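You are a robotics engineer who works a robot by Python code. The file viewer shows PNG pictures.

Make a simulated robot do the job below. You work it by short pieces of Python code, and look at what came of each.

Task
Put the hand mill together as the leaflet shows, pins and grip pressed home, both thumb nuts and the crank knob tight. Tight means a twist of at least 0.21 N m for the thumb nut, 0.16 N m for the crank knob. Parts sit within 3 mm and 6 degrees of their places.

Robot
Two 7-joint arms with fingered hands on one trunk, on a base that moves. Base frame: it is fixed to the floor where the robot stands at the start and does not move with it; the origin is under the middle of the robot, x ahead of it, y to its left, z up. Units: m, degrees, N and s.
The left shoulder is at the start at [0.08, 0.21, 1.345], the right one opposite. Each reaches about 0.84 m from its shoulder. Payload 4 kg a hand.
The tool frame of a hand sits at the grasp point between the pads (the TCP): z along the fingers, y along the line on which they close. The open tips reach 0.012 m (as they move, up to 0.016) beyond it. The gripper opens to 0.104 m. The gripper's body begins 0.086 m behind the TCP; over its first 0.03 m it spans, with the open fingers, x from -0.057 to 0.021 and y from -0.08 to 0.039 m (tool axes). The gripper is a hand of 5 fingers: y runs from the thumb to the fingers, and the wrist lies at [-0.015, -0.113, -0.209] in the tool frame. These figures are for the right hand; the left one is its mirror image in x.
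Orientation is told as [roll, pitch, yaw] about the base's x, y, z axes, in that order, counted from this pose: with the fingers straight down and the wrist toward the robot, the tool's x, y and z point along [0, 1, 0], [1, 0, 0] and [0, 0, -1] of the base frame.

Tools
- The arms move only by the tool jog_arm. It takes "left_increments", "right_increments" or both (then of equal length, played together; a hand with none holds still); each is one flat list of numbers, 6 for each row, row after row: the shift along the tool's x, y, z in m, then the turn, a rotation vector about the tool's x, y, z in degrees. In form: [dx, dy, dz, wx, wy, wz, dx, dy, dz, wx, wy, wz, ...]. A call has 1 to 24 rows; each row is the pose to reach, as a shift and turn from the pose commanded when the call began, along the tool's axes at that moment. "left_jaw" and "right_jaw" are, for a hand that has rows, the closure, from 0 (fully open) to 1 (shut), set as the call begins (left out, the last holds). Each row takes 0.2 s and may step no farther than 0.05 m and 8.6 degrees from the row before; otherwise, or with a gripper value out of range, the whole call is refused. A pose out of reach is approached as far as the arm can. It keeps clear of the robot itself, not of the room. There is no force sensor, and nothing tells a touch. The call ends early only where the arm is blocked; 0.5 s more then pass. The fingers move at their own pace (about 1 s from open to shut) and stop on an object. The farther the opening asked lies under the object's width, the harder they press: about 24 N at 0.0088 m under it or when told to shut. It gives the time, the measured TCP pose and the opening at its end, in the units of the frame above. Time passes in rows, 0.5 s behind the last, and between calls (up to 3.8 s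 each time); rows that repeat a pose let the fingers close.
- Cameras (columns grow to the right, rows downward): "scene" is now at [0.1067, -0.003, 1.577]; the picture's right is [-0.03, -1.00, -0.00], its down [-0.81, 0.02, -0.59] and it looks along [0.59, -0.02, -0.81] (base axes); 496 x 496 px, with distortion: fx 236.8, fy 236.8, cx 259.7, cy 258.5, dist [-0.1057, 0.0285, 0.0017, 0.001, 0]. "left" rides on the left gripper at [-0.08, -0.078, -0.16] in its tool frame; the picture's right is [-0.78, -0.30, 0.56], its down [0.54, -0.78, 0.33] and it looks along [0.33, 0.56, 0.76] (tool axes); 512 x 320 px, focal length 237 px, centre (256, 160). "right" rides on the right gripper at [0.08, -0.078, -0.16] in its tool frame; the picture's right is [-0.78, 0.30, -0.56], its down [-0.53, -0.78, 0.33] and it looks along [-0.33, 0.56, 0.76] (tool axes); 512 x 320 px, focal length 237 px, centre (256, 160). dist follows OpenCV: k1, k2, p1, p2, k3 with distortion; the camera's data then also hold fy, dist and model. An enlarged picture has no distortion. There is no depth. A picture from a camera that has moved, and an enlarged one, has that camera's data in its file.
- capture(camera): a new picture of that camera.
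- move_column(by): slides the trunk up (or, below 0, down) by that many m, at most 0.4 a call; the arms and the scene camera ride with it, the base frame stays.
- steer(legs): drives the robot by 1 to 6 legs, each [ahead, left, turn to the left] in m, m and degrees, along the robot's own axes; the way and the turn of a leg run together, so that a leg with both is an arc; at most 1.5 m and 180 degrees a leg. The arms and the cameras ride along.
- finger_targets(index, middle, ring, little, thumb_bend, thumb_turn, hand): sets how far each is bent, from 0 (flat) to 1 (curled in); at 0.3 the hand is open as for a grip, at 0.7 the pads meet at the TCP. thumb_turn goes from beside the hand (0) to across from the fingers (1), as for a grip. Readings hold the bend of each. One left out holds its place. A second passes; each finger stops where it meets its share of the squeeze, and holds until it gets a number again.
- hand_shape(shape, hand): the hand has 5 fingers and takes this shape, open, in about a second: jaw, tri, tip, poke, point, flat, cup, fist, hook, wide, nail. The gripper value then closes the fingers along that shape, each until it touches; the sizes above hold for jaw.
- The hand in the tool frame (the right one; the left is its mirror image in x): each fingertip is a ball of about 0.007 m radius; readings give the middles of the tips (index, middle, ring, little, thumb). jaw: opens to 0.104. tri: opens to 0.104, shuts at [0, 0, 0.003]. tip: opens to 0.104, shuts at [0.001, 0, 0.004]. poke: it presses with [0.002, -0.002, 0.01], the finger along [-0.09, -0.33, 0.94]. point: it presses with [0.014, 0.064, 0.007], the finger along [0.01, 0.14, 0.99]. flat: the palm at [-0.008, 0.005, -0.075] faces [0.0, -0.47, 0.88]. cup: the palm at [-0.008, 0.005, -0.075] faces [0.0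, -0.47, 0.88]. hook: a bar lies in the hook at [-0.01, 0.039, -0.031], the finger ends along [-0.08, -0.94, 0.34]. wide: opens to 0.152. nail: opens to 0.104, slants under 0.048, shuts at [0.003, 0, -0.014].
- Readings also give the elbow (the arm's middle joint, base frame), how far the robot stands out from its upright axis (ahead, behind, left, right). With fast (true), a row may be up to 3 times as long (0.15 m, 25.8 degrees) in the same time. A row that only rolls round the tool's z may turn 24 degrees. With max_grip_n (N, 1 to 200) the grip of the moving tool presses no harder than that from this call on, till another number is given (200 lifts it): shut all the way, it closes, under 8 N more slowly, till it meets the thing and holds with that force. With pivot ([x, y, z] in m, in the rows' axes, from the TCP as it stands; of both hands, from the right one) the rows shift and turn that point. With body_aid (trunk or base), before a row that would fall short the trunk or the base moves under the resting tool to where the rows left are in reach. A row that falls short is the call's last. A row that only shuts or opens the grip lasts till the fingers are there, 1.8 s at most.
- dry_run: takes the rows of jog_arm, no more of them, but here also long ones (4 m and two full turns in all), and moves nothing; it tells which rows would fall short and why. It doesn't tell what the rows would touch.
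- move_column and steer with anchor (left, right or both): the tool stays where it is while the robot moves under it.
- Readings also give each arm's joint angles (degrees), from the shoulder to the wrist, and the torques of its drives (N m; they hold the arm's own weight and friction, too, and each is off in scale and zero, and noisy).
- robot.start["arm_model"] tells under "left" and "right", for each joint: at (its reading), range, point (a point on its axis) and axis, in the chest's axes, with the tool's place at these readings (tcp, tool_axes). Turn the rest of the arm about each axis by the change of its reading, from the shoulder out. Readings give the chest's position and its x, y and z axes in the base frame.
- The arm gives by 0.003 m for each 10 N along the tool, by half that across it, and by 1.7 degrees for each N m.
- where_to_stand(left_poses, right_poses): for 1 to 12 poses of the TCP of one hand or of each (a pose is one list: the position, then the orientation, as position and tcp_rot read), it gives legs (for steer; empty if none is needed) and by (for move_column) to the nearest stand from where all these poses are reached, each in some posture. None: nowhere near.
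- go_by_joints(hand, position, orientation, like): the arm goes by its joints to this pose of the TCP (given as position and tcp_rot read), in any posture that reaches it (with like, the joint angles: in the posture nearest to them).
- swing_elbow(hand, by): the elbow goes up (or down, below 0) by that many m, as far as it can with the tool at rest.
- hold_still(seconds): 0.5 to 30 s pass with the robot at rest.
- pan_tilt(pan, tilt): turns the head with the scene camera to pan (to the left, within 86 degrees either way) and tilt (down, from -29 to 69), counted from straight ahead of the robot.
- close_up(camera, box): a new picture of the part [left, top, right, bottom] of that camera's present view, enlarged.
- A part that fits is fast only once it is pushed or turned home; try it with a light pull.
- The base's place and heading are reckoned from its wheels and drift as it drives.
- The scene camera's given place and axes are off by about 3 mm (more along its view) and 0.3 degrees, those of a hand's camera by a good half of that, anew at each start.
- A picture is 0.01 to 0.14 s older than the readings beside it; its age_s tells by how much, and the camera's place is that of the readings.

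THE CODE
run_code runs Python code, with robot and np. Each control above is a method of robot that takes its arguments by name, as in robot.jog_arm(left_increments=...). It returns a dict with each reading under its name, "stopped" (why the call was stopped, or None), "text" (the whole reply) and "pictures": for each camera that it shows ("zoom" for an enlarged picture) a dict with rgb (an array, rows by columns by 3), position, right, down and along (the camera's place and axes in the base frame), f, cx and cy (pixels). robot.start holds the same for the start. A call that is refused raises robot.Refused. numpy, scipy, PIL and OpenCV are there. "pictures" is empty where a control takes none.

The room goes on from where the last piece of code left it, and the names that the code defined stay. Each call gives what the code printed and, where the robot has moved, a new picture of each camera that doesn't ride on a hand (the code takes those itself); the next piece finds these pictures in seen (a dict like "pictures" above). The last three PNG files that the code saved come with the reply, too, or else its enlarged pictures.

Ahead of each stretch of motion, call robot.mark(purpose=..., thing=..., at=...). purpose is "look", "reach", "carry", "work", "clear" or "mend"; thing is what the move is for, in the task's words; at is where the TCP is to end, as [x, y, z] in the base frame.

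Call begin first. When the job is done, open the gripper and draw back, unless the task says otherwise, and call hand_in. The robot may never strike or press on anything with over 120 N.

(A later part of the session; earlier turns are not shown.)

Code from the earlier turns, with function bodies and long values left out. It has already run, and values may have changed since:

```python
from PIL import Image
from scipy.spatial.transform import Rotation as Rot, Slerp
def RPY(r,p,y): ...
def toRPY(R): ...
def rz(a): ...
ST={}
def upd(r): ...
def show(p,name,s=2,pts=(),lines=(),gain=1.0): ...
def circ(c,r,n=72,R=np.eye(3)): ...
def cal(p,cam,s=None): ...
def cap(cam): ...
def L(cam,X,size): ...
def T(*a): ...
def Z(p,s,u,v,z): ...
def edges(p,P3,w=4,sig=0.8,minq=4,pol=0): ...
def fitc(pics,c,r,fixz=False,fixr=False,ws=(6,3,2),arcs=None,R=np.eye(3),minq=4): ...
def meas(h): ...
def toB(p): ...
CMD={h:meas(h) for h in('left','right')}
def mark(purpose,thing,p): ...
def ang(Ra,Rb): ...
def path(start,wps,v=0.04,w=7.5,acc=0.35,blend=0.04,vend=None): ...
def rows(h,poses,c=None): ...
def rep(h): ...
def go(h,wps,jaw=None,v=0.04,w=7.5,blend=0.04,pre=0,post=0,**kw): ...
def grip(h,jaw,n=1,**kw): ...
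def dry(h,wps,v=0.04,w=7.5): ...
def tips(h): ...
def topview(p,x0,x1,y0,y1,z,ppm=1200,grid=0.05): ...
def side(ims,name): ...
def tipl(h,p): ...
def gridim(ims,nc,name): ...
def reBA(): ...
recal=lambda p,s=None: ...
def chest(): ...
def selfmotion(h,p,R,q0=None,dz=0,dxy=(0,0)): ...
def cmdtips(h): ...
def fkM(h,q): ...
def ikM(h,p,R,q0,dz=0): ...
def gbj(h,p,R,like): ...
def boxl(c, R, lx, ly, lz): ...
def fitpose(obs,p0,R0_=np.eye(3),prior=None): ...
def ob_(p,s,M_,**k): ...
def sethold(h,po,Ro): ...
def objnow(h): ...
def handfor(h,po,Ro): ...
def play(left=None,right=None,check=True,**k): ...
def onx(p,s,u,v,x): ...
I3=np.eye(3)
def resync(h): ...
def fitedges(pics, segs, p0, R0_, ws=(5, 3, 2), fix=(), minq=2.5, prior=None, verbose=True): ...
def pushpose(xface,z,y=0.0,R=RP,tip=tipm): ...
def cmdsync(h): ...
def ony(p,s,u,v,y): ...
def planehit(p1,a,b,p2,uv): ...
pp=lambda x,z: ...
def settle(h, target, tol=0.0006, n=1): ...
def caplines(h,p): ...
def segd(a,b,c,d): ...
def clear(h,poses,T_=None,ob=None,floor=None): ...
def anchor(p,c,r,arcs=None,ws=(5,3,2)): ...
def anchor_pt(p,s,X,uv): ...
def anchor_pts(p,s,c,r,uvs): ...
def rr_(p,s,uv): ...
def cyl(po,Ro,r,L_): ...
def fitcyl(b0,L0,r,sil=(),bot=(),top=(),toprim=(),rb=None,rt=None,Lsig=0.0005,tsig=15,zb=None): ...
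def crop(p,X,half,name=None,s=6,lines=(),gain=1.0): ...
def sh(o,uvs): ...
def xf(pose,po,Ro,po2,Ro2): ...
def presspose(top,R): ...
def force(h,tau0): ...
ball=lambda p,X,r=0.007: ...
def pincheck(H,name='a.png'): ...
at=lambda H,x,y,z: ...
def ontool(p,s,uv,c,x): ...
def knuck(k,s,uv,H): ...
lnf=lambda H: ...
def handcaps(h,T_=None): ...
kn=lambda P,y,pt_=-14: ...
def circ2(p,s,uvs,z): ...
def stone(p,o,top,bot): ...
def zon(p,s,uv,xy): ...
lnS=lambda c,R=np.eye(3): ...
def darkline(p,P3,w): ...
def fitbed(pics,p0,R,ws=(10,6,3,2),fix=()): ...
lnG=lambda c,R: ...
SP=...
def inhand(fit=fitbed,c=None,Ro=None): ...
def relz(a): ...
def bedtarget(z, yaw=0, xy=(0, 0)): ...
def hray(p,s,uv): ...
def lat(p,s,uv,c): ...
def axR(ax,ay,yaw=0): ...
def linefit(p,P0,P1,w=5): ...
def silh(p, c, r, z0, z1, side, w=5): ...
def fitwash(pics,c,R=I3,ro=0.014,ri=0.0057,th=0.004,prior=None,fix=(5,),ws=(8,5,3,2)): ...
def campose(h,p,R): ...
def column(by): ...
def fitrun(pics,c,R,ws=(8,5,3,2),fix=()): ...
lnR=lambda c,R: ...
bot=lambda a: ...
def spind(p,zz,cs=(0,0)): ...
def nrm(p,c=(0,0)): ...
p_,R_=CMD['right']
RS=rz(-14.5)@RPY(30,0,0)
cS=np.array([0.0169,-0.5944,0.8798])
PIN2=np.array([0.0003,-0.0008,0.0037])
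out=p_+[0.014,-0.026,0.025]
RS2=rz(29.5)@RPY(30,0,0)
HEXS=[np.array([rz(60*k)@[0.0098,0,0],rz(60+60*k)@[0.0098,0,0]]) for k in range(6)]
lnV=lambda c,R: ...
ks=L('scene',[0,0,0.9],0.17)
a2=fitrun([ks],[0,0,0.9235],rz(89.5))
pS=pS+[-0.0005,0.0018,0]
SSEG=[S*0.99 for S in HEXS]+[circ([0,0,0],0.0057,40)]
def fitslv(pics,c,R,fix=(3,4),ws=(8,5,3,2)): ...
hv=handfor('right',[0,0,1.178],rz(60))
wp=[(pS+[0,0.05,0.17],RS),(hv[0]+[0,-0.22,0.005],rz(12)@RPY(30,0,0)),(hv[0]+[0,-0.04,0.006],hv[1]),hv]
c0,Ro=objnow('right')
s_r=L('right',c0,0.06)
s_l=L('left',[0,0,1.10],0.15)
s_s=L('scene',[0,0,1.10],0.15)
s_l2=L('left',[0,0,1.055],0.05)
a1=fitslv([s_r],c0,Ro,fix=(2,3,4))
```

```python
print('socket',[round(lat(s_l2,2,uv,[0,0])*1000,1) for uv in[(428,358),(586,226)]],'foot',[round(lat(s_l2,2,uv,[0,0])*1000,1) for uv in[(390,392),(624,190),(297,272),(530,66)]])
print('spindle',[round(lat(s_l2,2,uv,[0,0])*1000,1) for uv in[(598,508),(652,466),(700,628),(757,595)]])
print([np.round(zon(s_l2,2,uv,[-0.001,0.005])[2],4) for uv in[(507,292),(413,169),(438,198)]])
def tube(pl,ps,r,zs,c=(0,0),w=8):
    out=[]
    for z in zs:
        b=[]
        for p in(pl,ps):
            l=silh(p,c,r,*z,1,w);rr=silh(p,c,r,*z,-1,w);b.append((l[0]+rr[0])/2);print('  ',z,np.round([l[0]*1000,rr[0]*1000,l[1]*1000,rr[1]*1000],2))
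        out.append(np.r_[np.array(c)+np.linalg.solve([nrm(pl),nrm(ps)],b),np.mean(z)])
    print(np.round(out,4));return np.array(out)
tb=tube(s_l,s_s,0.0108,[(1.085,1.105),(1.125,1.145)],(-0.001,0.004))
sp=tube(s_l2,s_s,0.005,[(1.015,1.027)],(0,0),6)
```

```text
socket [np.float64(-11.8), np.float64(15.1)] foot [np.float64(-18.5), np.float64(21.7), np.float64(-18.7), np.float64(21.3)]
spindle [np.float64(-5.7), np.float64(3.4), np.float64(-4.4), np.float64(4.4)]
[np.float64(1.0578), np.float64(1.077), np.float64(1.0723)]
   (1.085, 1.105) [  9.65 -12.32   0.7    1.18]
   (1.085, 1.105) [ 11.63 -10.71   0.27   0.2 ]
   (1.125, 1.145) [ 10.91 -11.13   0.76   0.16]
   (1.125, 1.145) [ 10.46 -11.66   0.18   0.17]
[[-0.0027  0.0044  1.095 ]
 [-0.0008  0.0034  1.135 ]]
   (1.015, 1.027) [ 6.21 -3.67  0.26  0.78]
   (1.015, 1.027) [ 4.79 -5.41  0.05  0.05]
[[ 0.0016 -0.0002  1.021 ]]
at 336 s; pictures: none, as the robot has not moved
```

```python
tg=xf(CMD['right'],np.array([-0.0050,0.0052,1.072]),axR(2.7,-1.5,58.6),[0,0,1.072],rz(59.7))
go('right',[(tg[0]+[0,0,-0.005],tg[1]),(tg[0]+[0,0,-0.019],tg[1])],v=0.008,w=2,blend=0.003)
s_l=L('left',[0,0,1.08],0.15);s_s=L('scene',[0,0,1.08],0.15)
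tb=tube(s_l,s_s,0.011,[(1.066,1.086),(1.106,1.126)],(0.001,0),6)
ft=tube(s_l,s_s,0.020,[(1.042,1.054)],(0.001,0),6)
sp=tube(s_l,s_s,0.005,[(1.012,1.024)],(0.001,0),5)
vl=lambda z0,z1:[np.array([[0,0,z0],[0,0,z1]])]
show(s_l,'b.png',2,lines=vl(0.95,1.17));show(s_s,'c.png',2,lines=vl(0.95,1.17))
```

```text
R [ 0.0021 -0.0028  1.1534] [27.6 -1.2 27.8] err mm [-0.9 -0.1  1.7] deg [ 0.1  0.3 -0.2] w 0.0098 elb [-0.18 -0.36  1.15]
   (1.066, 1.086) [  8.43 -10.88   1.78   1.24]
numpy/_core/fromnumeric.py:3860: RuntimeWarning: Mean of empty slice.
  return _methods._mean(a, axis=axis, dtype=dtype,
numpy/_core/_methods.py:144: RuntimeWarning: invalid value encountered in scalar divide
  ret = ret.dtype.type(ret / rcount)
numpy/_core/_methods.py:222: RuntimeWarning: Degrees of freedom <= 0 for slice
  ret = _var(a, axis=axis, dtype=dtype, out=out, ddof=ddof,
numpy/_core/_methods.py:180: RuntimeWarning: invalid value encountered in divide
  arrmean = um.true_divide(arrmean, div, out=arrmean,
numpy/_core/_methods.py:214: RuntimeWarning: invalid value encountered in scalar divide
  ret = ret.dtype.type(ret / rcount)
   (1.066, 1.086) [9.41  nan 0.58  nan]
   (1.106, 1.126) [  9.   -13.02   0.13   0.18]
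   (1.106, 1.126) [  nan -9.49   nan  0.77]
[[  nan   nan 1.076]
 [  nan   nan 1.116]]
   (1.042, 1.054) [ 17.36 -22.54   0.01   1.33]
   (1.042, 1.054) [   nan -19.5     nan   1.71]
[[  nan   nan 1.048]]
   (1.012, 1.024) [ 5.49 -6.2   0.51  1.35]
   (1.012, 1.024) [ 4.9  -5.31  0.76  0.23]
[[ 0.0007 -0.0002  1.018 ]]
at 338 s; pictures: scene, b.png, c.png
```

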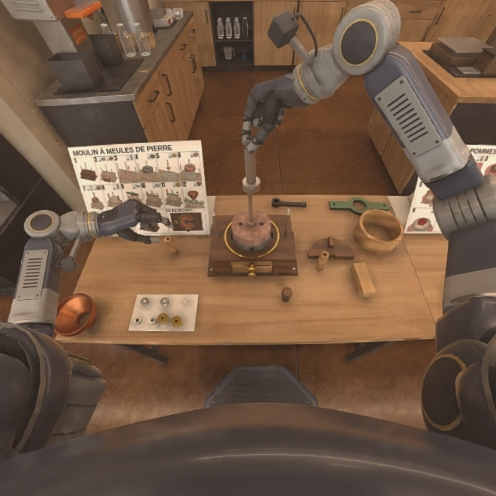

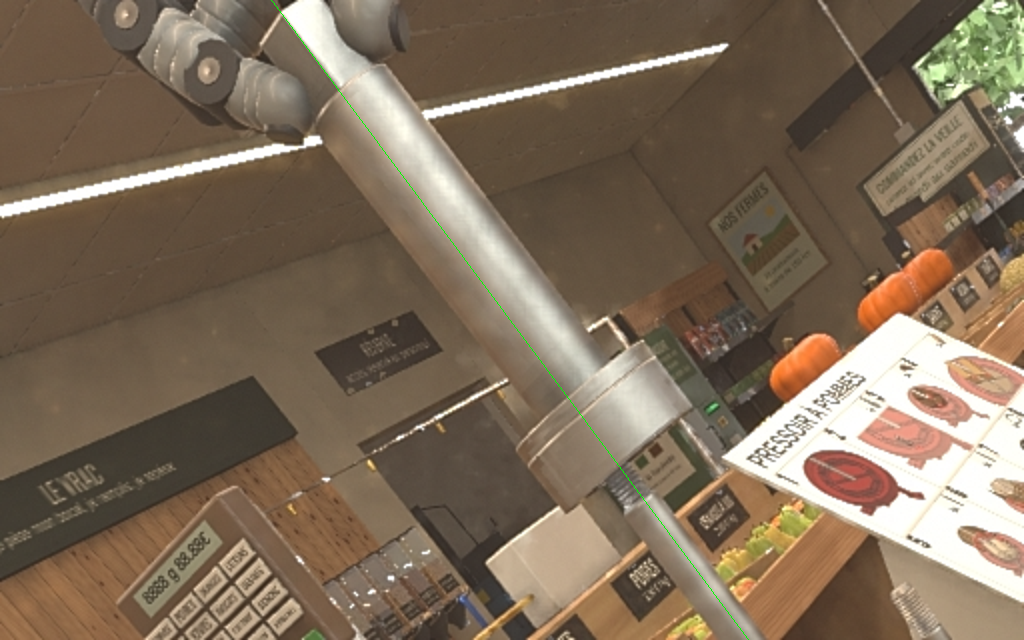

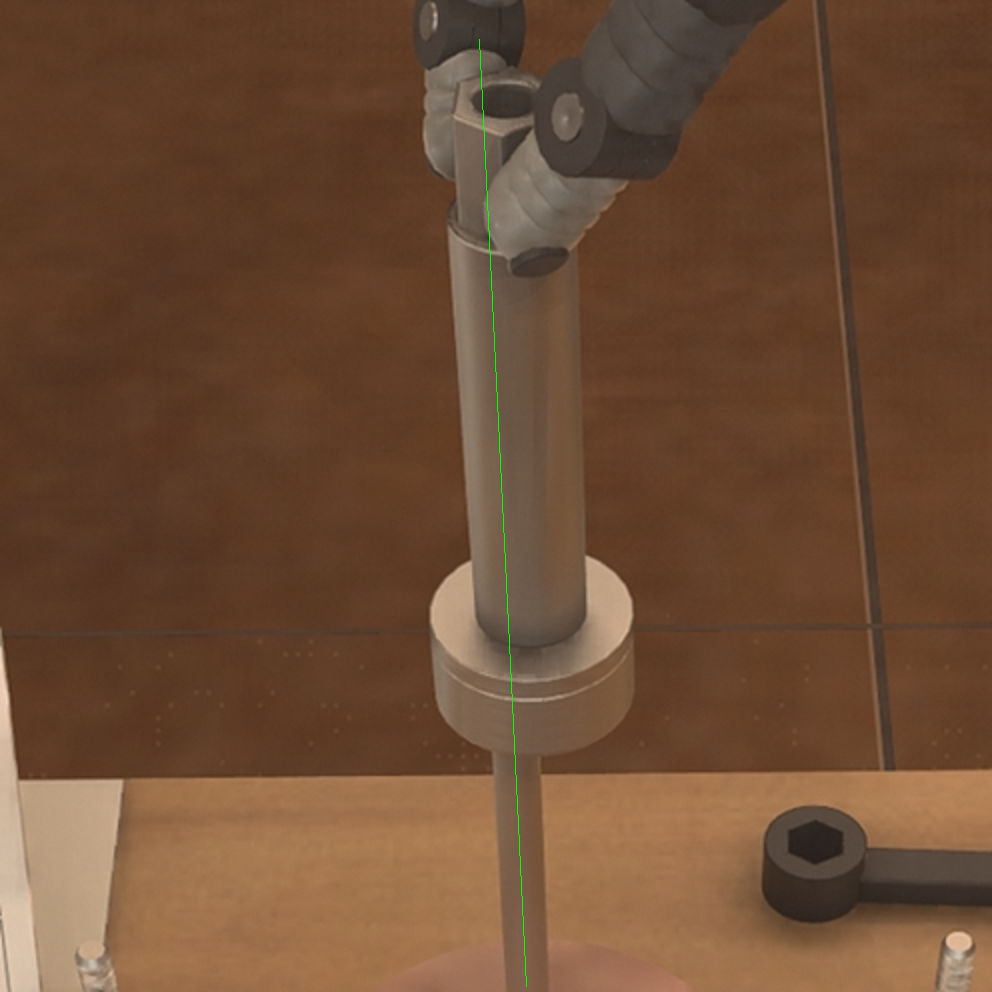

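```python
tb=tube(s_l,s_s,0.011,[(1.066,1.086),(1.106,1.126)],(0.0008,-0.004),5)
ft=tube(s_l,s_s,0.020,[(1.042,1.054)],(0.0008,-0.004),5)
d=np.r_[sp[0,:2]-(ft[0,:2]+tb[0,:2])/2,0];print(d)
p_,R_=CMD['right'];p_=p_+d
go('right',[(p_+[0,0,-0.003],R_)],v=0.004,post=1)
s_l=L('left',[0,0,1.08],0.15);s_s=L('scene',[0,0,1.08],0.15)
tb=tube(s_l,s_s,0.011,[(1.063,1.083),(1.103,1.123)],(0.0008,0),5)
ft=tube(s_l,s_s,0.020,[(1.039,1.051)],(0.0008,0),5)
show(s_l,'b.png',2,lines=vl(0.95,1.17));show(s_s,'c.png',2,lines=vl(0.95,1.17))
```

```text
(1.066, 1.086) [10.29 -8.91  0.76  1.12]
   (1.066, 1.086) [ 10.72 -11.43   0.35   0.12]
   (1.106, 1.126) [ 11.12 -11.06   0.15   0.24]
   (1.106, 1.126) [ 11.   -11.09   0.08   0.06]
[[ 0.0017 -0.0043  1.076 ]
 [ 0.0009 -0.004   1.116 ]]
   (1.042, 1.054) [ 18.91 -21.17   0.1    0.11]
   (1.042, 1.054) [ 19.5  -20.25   0.44   0.86]
[[-0.0003 -0.0044  1.048 ]]
[-0.      0.0041  0.    ]
R [0.0027 0.0009 1.1488] [27.6 -1.2 27.8] err mm [-0.2 -0.5  0.1] deg [ 0.1  0.3 -0.2] w 0.0097 elb [-0.18 -0.37  1.15]
   (1.063, 1.083) [ 9.7  -9.61  1.53  1.42]
   (1.063, 1.083) [12.41 -9.59  0.05  0.23]
   (1.103, 1.123) [12.72 -9.54  0.24  0.25]
   (1.103, 1.123) [ 11.88 -10.21   0.1    0.13]
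[[0.0001 0.0014 1.073 ]
 [0.0021 0.0009 1.113 ]]
   (1.039, 1.051) [ 22.17 -19.42   0.99   0.66]
   (1.039, 1.051) [ 21.76 -18.22   0.56   0.01]
[[0.0014 0.0018 1.045 ]]
at 340 s; pictures: scene, b.png, c.png
```

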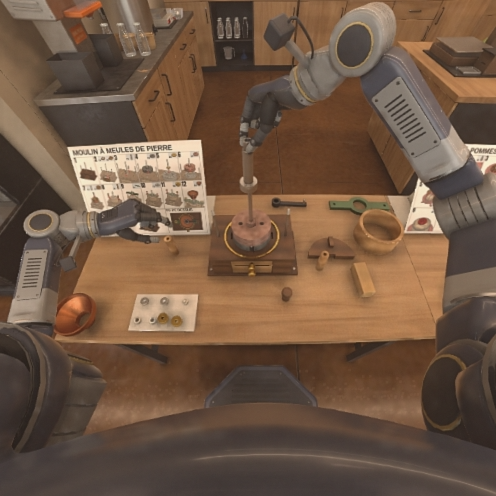

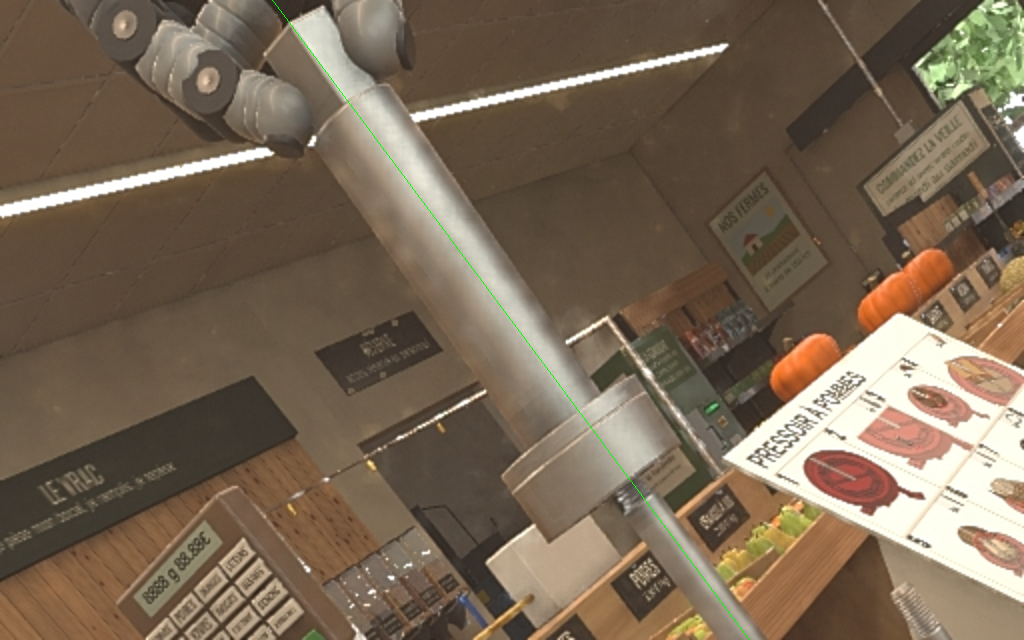

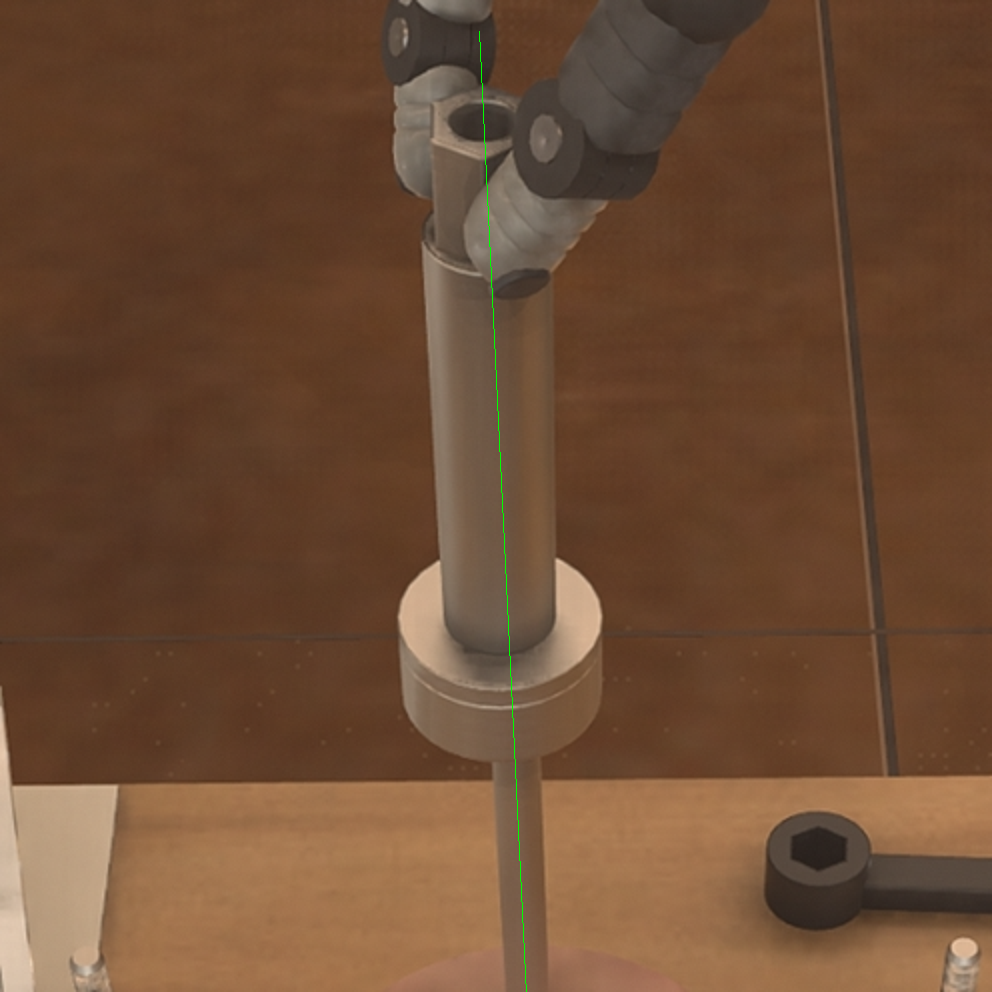

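```python
p_,R_=CMD['right'];p_=p_+[-0.0006,-0.0013,0]
go('right',[(p_+[0,0,-0.001],R_),(p_+[0,0,-0.012],R_)],v=0.004,blend=0)
s_l=L('left',[0,0,1.06],0.15);s_s=L('scene',[0,0,1.06],0.15)
ft=tube(s_l,s_s,0.020,[(1.027,1.039)],(0.0008,0),6)
if np.linalg.norm(ft[0,:2]-[0.0007,-0.0002])<0.0018:
    go('right',[(p_+[0,0,-0.045],R_)],v=0.009)
    s_l=L('left',[0,0,1.04],0.15);s_s=L('scene',[0,0,1.04],0.15)
show(s_l,'b.png',2,lines=vl(0.95,1.17));show(s_s,'c.png',2,lines=vl(0.95,1.17))
```

```text
R [0.0025 0.0003 1.1425] [27.8 -1.5 27.8] err mm [0.2 0.2 5.8] deg [ 0.4  0.2 -0.2] w 0.0099 elb [-0.18 -0.36  1.15]
   (1.027, 1.039) [ 21.67 -18.61   1.14   0.59]
   (1.027, 1.039) [ 21.67 -21.5    1.55   1.82]
[[0.0024 0.0002 1.033 ]]
R [0.0045 0.0031 1.1391] [29.1 -5.  27.5] err mm [ 2.1  3.  35.4] deg [ 3.2 -2.3 -0.4] w 0.0118 elb [-0.19 -0.37  1.13]
at 343 s; pictures: scene, b.png, c.png
```

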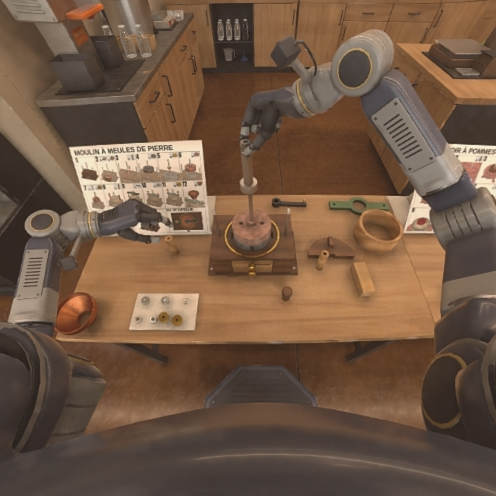

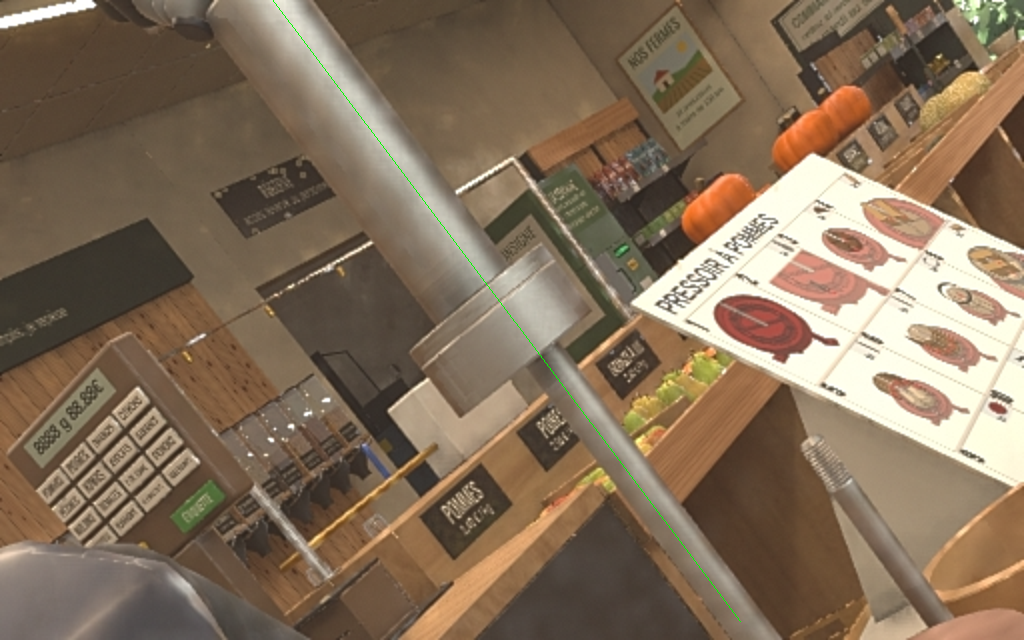

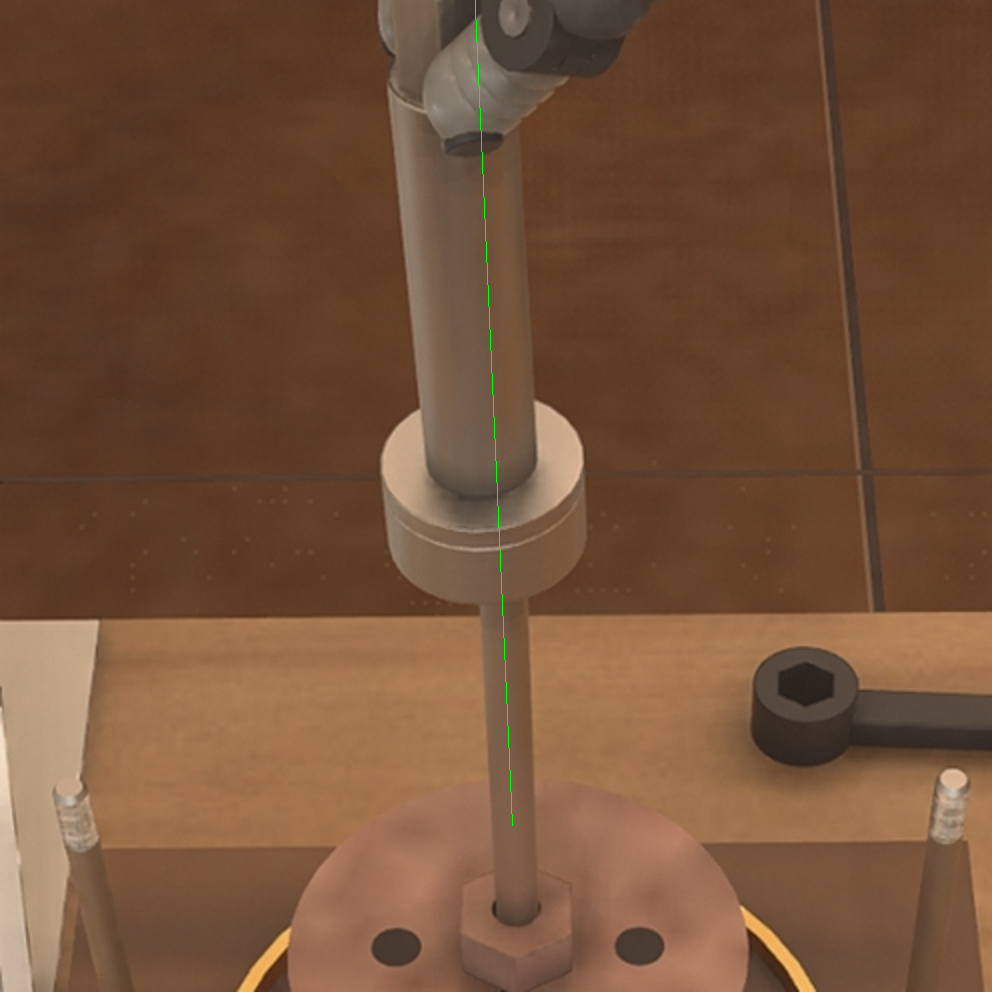

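```python
print(ST['right_fingertips'][0],ST['right_fingertips'][4],ST['right_joint torques'])
mark('mend','drive sleeve',[0,0,1.145])
go('right',[(p_+[0,0,-0.004],R_)],v=0.012,post=2)
print(ST['right_fingertips'][0],ST['right_fingertips'][4],ST['right_joint torques'])
s_l=L('left',[0,0,1.08],0.15);s_s=L('scene',[0,0,1.08],0.15)
show(s_l,'b.png',2,lines=vl(0.95,1.17));show(s_s,'c.png',2,lines=vl(0.95,1.17))
s_l2=L('left',[0,0,1.04],0.05);show(s_l2,'a.png',2,lines=vl(0.95,1.17))
```

```text
[0.0022, 0.0095, 0.0031] [0.0052, -0.0126, 0.002] [1.15, -6.95, -13.57, -0.07, -1.09, -7.18, -1.05]
R [0.0024 0.0007 1.1459] [27.6 -1.2 28.1] err mm [0.1 0.6 1.2] deg [0.1 0.3 0.1] w 0.0097 elb [-0.18 -0.36  1.15]
[0.0012, 0.0107, 0.0044] [0.0012, -0.0124, 0.0018] [-0.11, 14.24, 4.56, 0.57, 0.18, 1.03, 0.01]
at 345 s; pictures: scene, b.png, c.png, a.png
```

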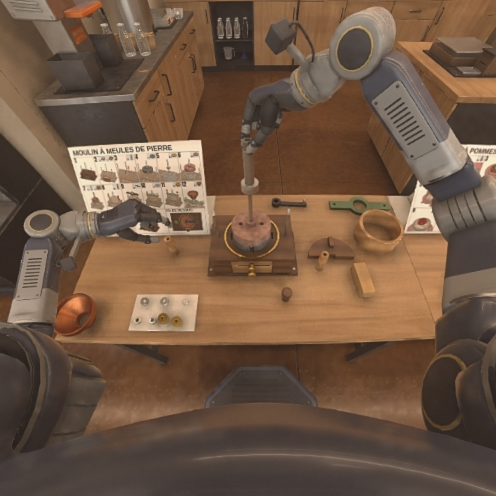

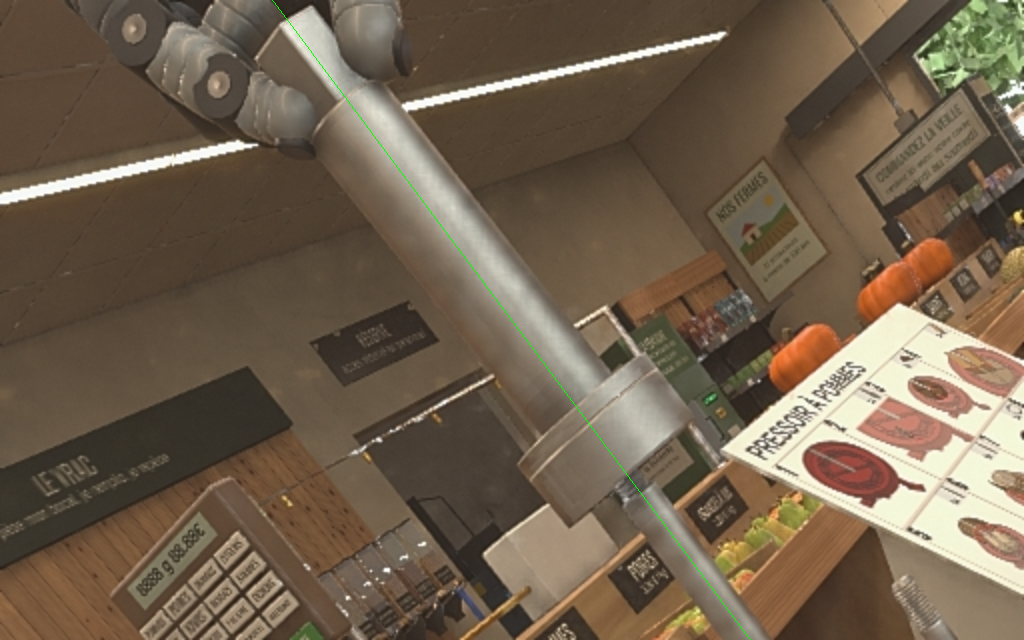

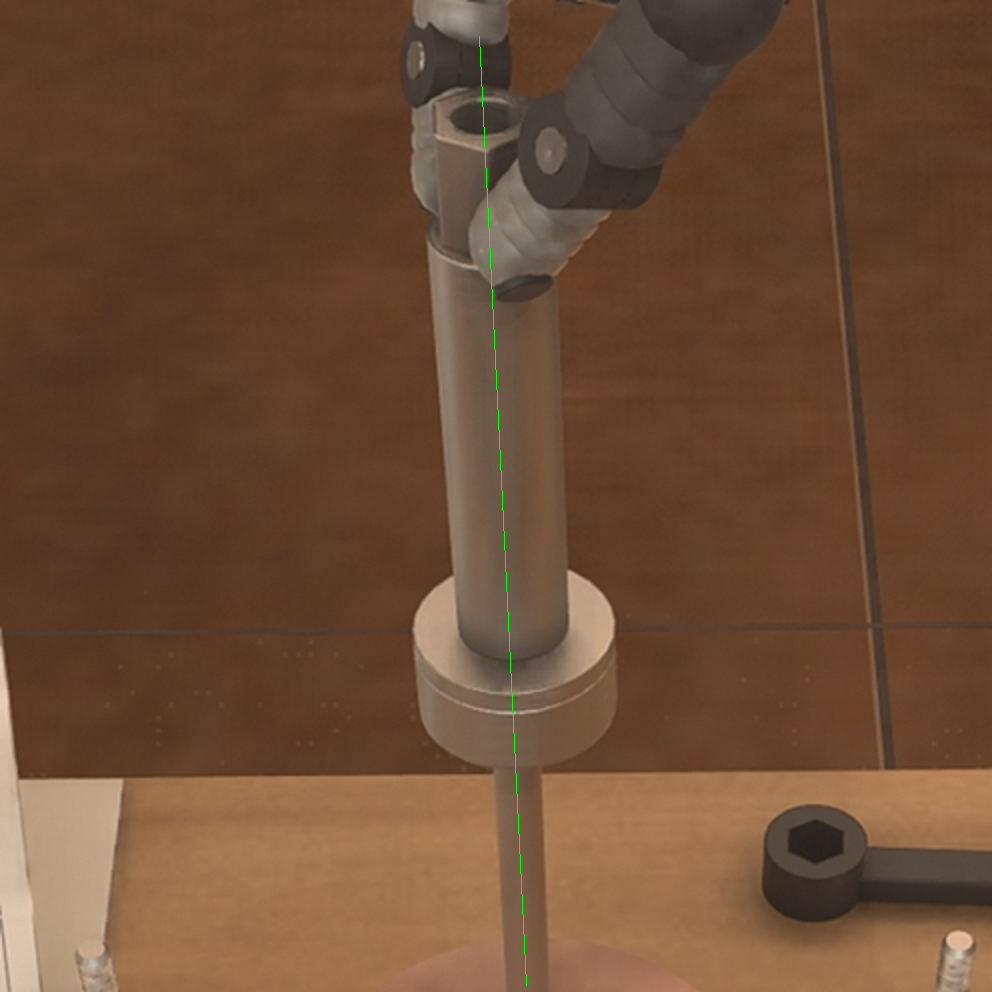

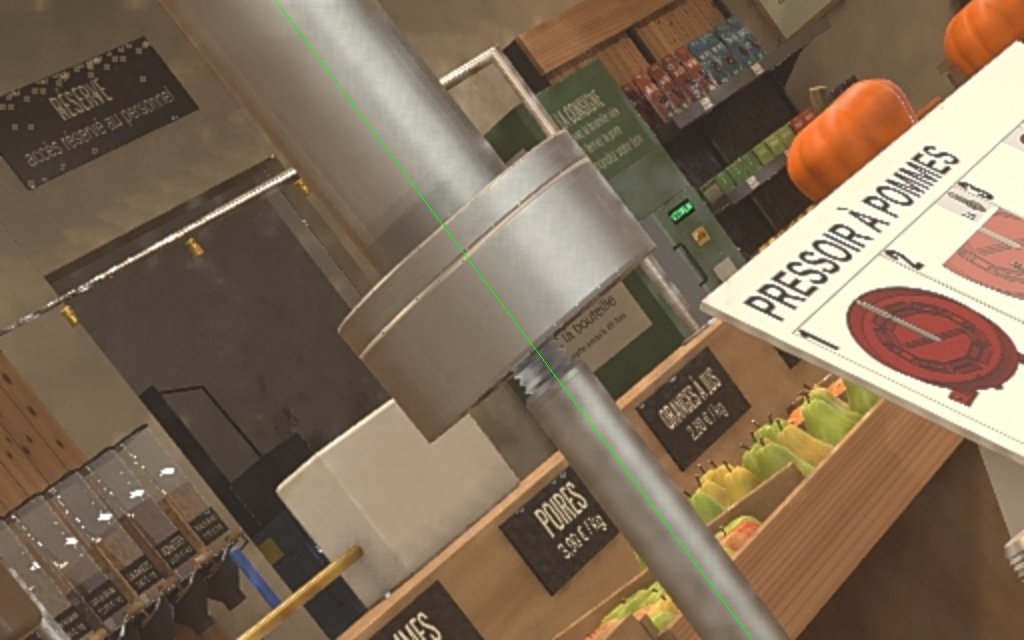

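```python
fl=-np.mean([lat(s_l2,2,uv,[0,0]) for uv in[(431,441),(654,246),(339,329),(566,130)]]);sl=-np.mean([lat(s_l2,2,uv,[0,0]) for uv in[(529,408),(582,363),(690,615),(743,573)]])
tl=-np.mean([lat(s_l,2,uv,[0,0]) for uv in[(313,143),(388,84)]])
fs=-np.mean([lat(s_s,2,uv,[0,0]) for uv in[(414,635),(615,630)]]);ts=-np.mean([lat(s_s,2,uv,[0,0]) for uv in[(429,260),(558,290)]]);ss=-np.mean([lat(s_s,2,uv,[0,0]) for uv in[(498,830),(544,830)]])
A_=np.array([nrm(s_l),nrm(s_s)]);f_=np.linalg.solve(A_,[fl-sl,fs-ss]);t_=np.linalg.solve(A_,[tl-sl,ts-ss]);print(f_*1000,t_*1000)
tilt=np.degrees((t_-f_)/0.09);print(tilt)
tg=xf(CMD['right'],np.r_[f_,1.047],axR(*tilt),[0,0,1.047],I3)
def errz(h='right'): return meas(h)[0][2]-CMD[h][0][2]
go('right',[(tg[0]+[0,0,-0.001],tg[1])],v=0.003,w=0.8,post=1)
s_s=L('scene',[0,0,1.08],0.15);s_l2=L('left',[0,0,1.04],0.05)
show(s_s,'c.png',2,lines=vl(0.95,1.17));show(s_l2,'a.png',2,lines=vl(0.95,1.17))
```

```text
[-1.0164 -0.6716] [0.9693 0.094 ]
[1.2641 0.4874]
R [0.0009 0.0002 1.1447] [27.1 -2.5 28.2] err mm [-0.3  0.3  1. ] deg [-0.2  0.2  0.2] w 0.0096 elb [-0.18 -0.37  1.15]
at 347 s; pictures: scene, c.png, a.png
```

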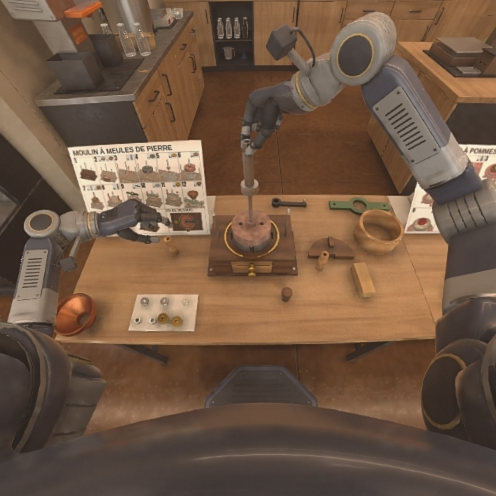

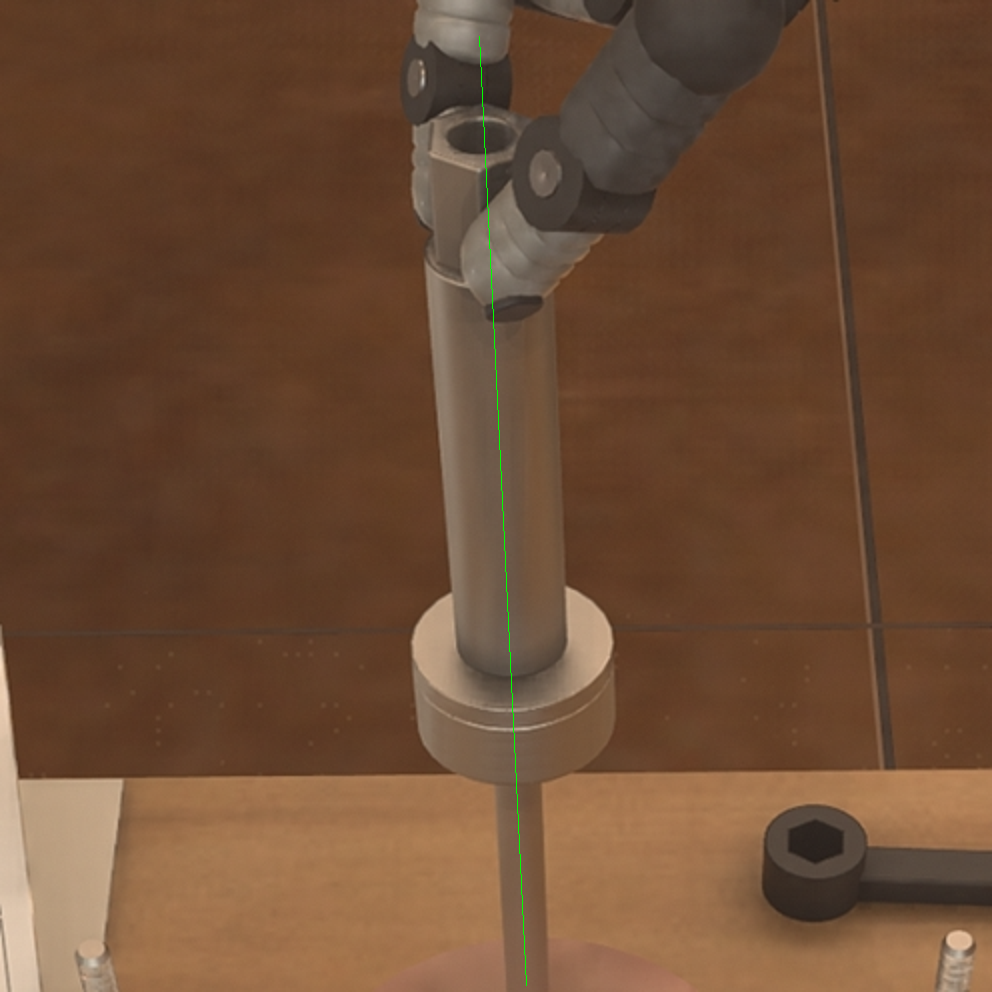

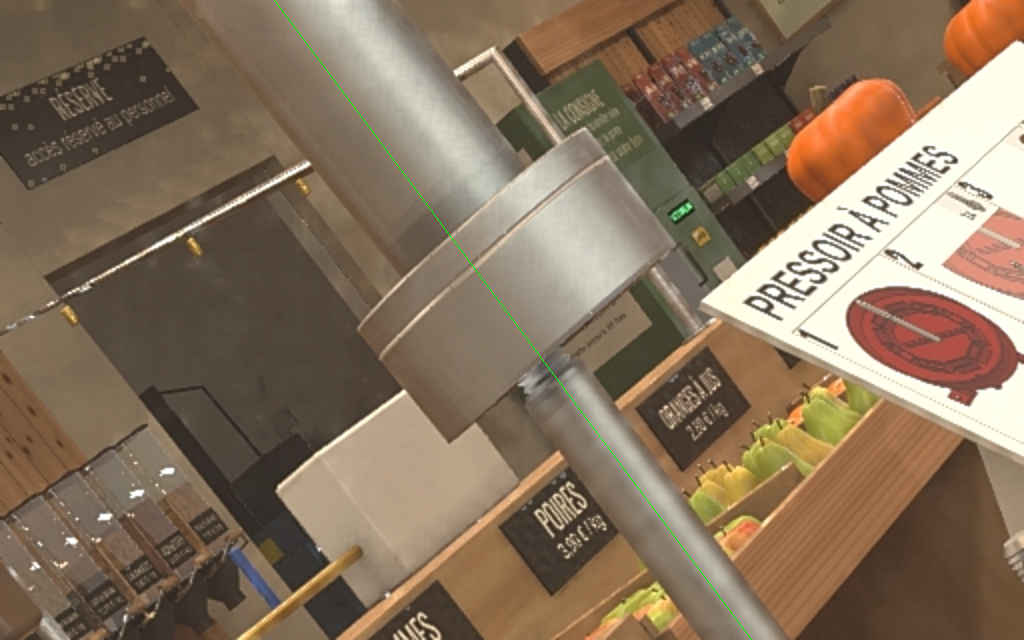

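```python
ims=[]
def footlat(p,z):
    l=silh(p,[0,0],0.020,z+0.003,z+0.012,1,16);r=silh(p,[0,0],0.020,z+0.003,z+0.012,-1,16);return np.round([l[0]*1000,r[0]*1000,(l[0]+r[0])*500],1)
print(footlat(s_l2,1.034),footlat(s_s,1.034))
for dt in(0.5,0.65):
    upd(robot.hold_still(seconds=dt));rep('right')
    s_l2=L('left',[0,0,1.04],0.05);s_s=L('scene',[0,0,1.08],0.15);print(footlat(s_l2,1.034),footlat(s_s,1.034))
    ims.append(show(s_l2,None,1,lines=vl(0.95,1.17)))
im=Image.new('RGB',(1024,320));im.paste(ims[0],(0,0));im.paste(ims[1],(512,0));im.save('a.png')
```

```text
[ 17.1 -23.   -3. ] [ 19.7 -18.2   0.7]
R [0.0009 0.0003 1.1447] [27.1 -2.5 28.2] err mm [-0.3  0.4  1. ] deg [-0.2  0.2  0.2] w 0.0096 elb [-0.18 -0.37  1.15]
[ 17.1 -22.9  -2.9] [ 19.7 -18.2   0.7]
R [0.0009 0.0003 1.1447] [27.1 -2.5 28.2] err mm [-0.3  0.4  1. ] deg [-0.2  0.2  0.2] w 0.0096 elb [-0.18 -0.37  1.15]
[ 17.1 -22.9  -2.9] [ 19.8 -18.2   0.8]
at 348 s; pictures: scene, a.png
```

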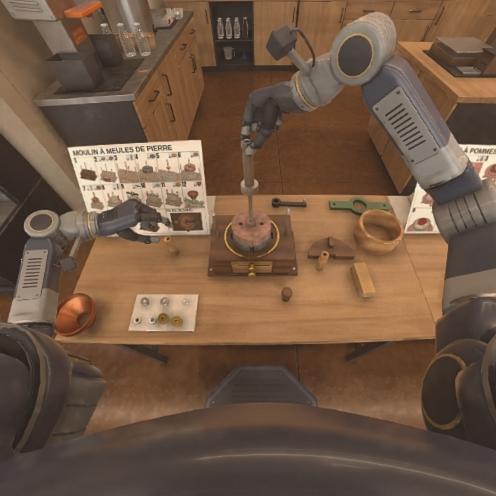

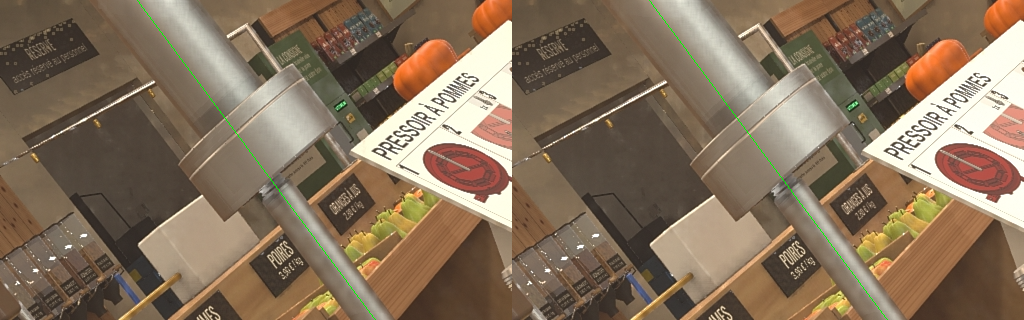

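```python
def footoff(z):
    global s_l2,s_s
    s_l2=L('left',[0,0,z+0.006],0.05);s_s=L('scene',[0,0,z+0.03],0.15)
    f=np.linalg.solve([nrm(s_l2),nrm(s_s)],[footlat(s_l2,z)[2]/1000-sl,0]);print('left',footlat(s_l2,z),'scene',footlat(s_s,z),'sl',sl*1000,'ss',ss*1000);return f
p_,R_=CMD['right'];p_=p_+[0.0036,-0.0002,0]
go('right',[(p_,R_)],v=0.002,post=1)
footoff(1.034)
show(s_s,'c.png',2,lines=vl(0.95,1.17));show(s_l2,'a.png',2,lines=vl(0.95,1.17))
```

```text
R [ 0.0038 -0.0015  1.1436] [27.1 -2.5 28.2] err mm [-1.  -1.2 -0.1] deg [-0.2  0.2  0.2] w 0.0096 elb [-0.18 -0.37  1.14]
left [ 19.6 -20.2  -0.3] scene [ 18.8 -18.3   0.3] sl 0.4319356996384388 ss -0.45680688422108146
at 349 s; pictures: scene, c.png, a.png
```

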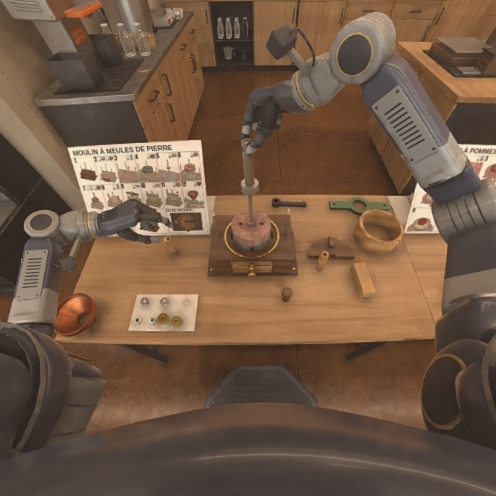

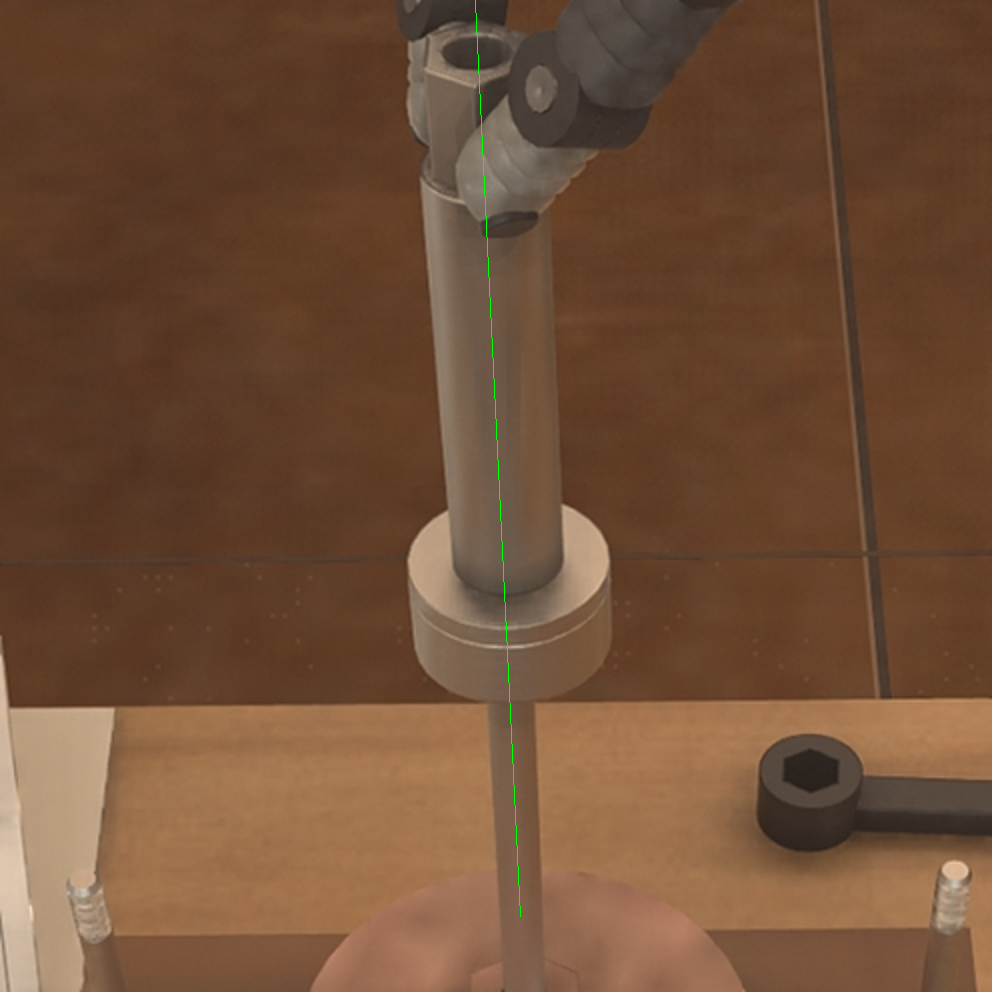

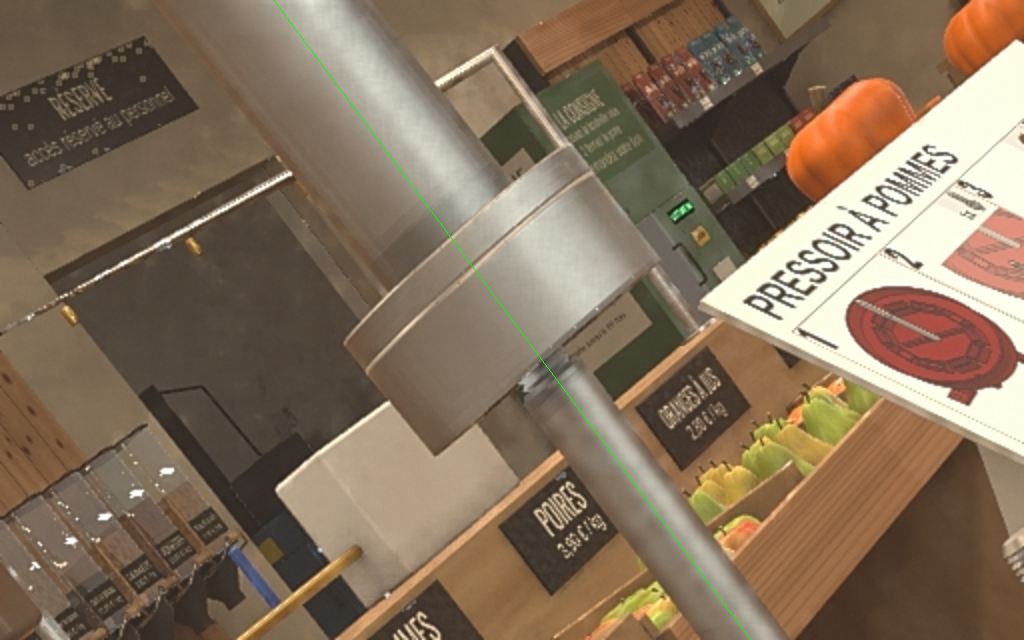

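```python
p_,R_=CMD['right'];p_=p_+[0.0006,0,0]
ok=True
for dz,v in((-0.011,0.005),(-0.028,0.007)):
    go('right',[(p_+[0,0,dz],R_)],v=v)
    if errz()>0.003: ok=False;break
if ok:
    mark('carry','drive sleeve',[0,0,1.02])
    go('right',[(p_+[-0.001,0,-0.05],R_),(p_+[-0.002,0,-0.106],R_)],v=0.018)
z=1.034+CMD['right'][0][2]-p_[2]
s_l=L('left',[0,0,z+0.04],0.15);s_s=L('scene',[0,0,z+0.04],0.15)
c0=np.array([0,0,z+0.122]);s_r=L('right',c0,0.06)
show(s_l,'a.png',2,lines=vl(0.95,1.1));show(s_s,'b.png',2,lines=vl(0.95,1.1));show(s_r,'c.png',2,lines=lnV(c0,rz(60))[:7])
```

```text
R [ 0.0043 -0.0003  1.1334] [27.1 -2.5 28.2] err mm [-1.1 -0.   0.7] deg [-0.2  0.2  0.2] w 0.0096 elb [-0.18 -0.37  1.14]
R [ 0.0054 -0.0011  1.1157] [27.1 -2.5 28.2] err mm [ 0.  -0.8 -0. ] deg [-0.2  0.2  0.2] w 0.0096 elb [-0.18 -0.37  1.13]
R [ 0.0023 -0.0027  1.0383] [27.1 -2.5 28.2] err mm [-1.1 -2.4  0.6] deg [-0.2  0.2  0.2] w 0.0095 elb [-0.21 -0.38  1.08]
at 355 s; pictures: scene, a.png, b.png, c.png
```

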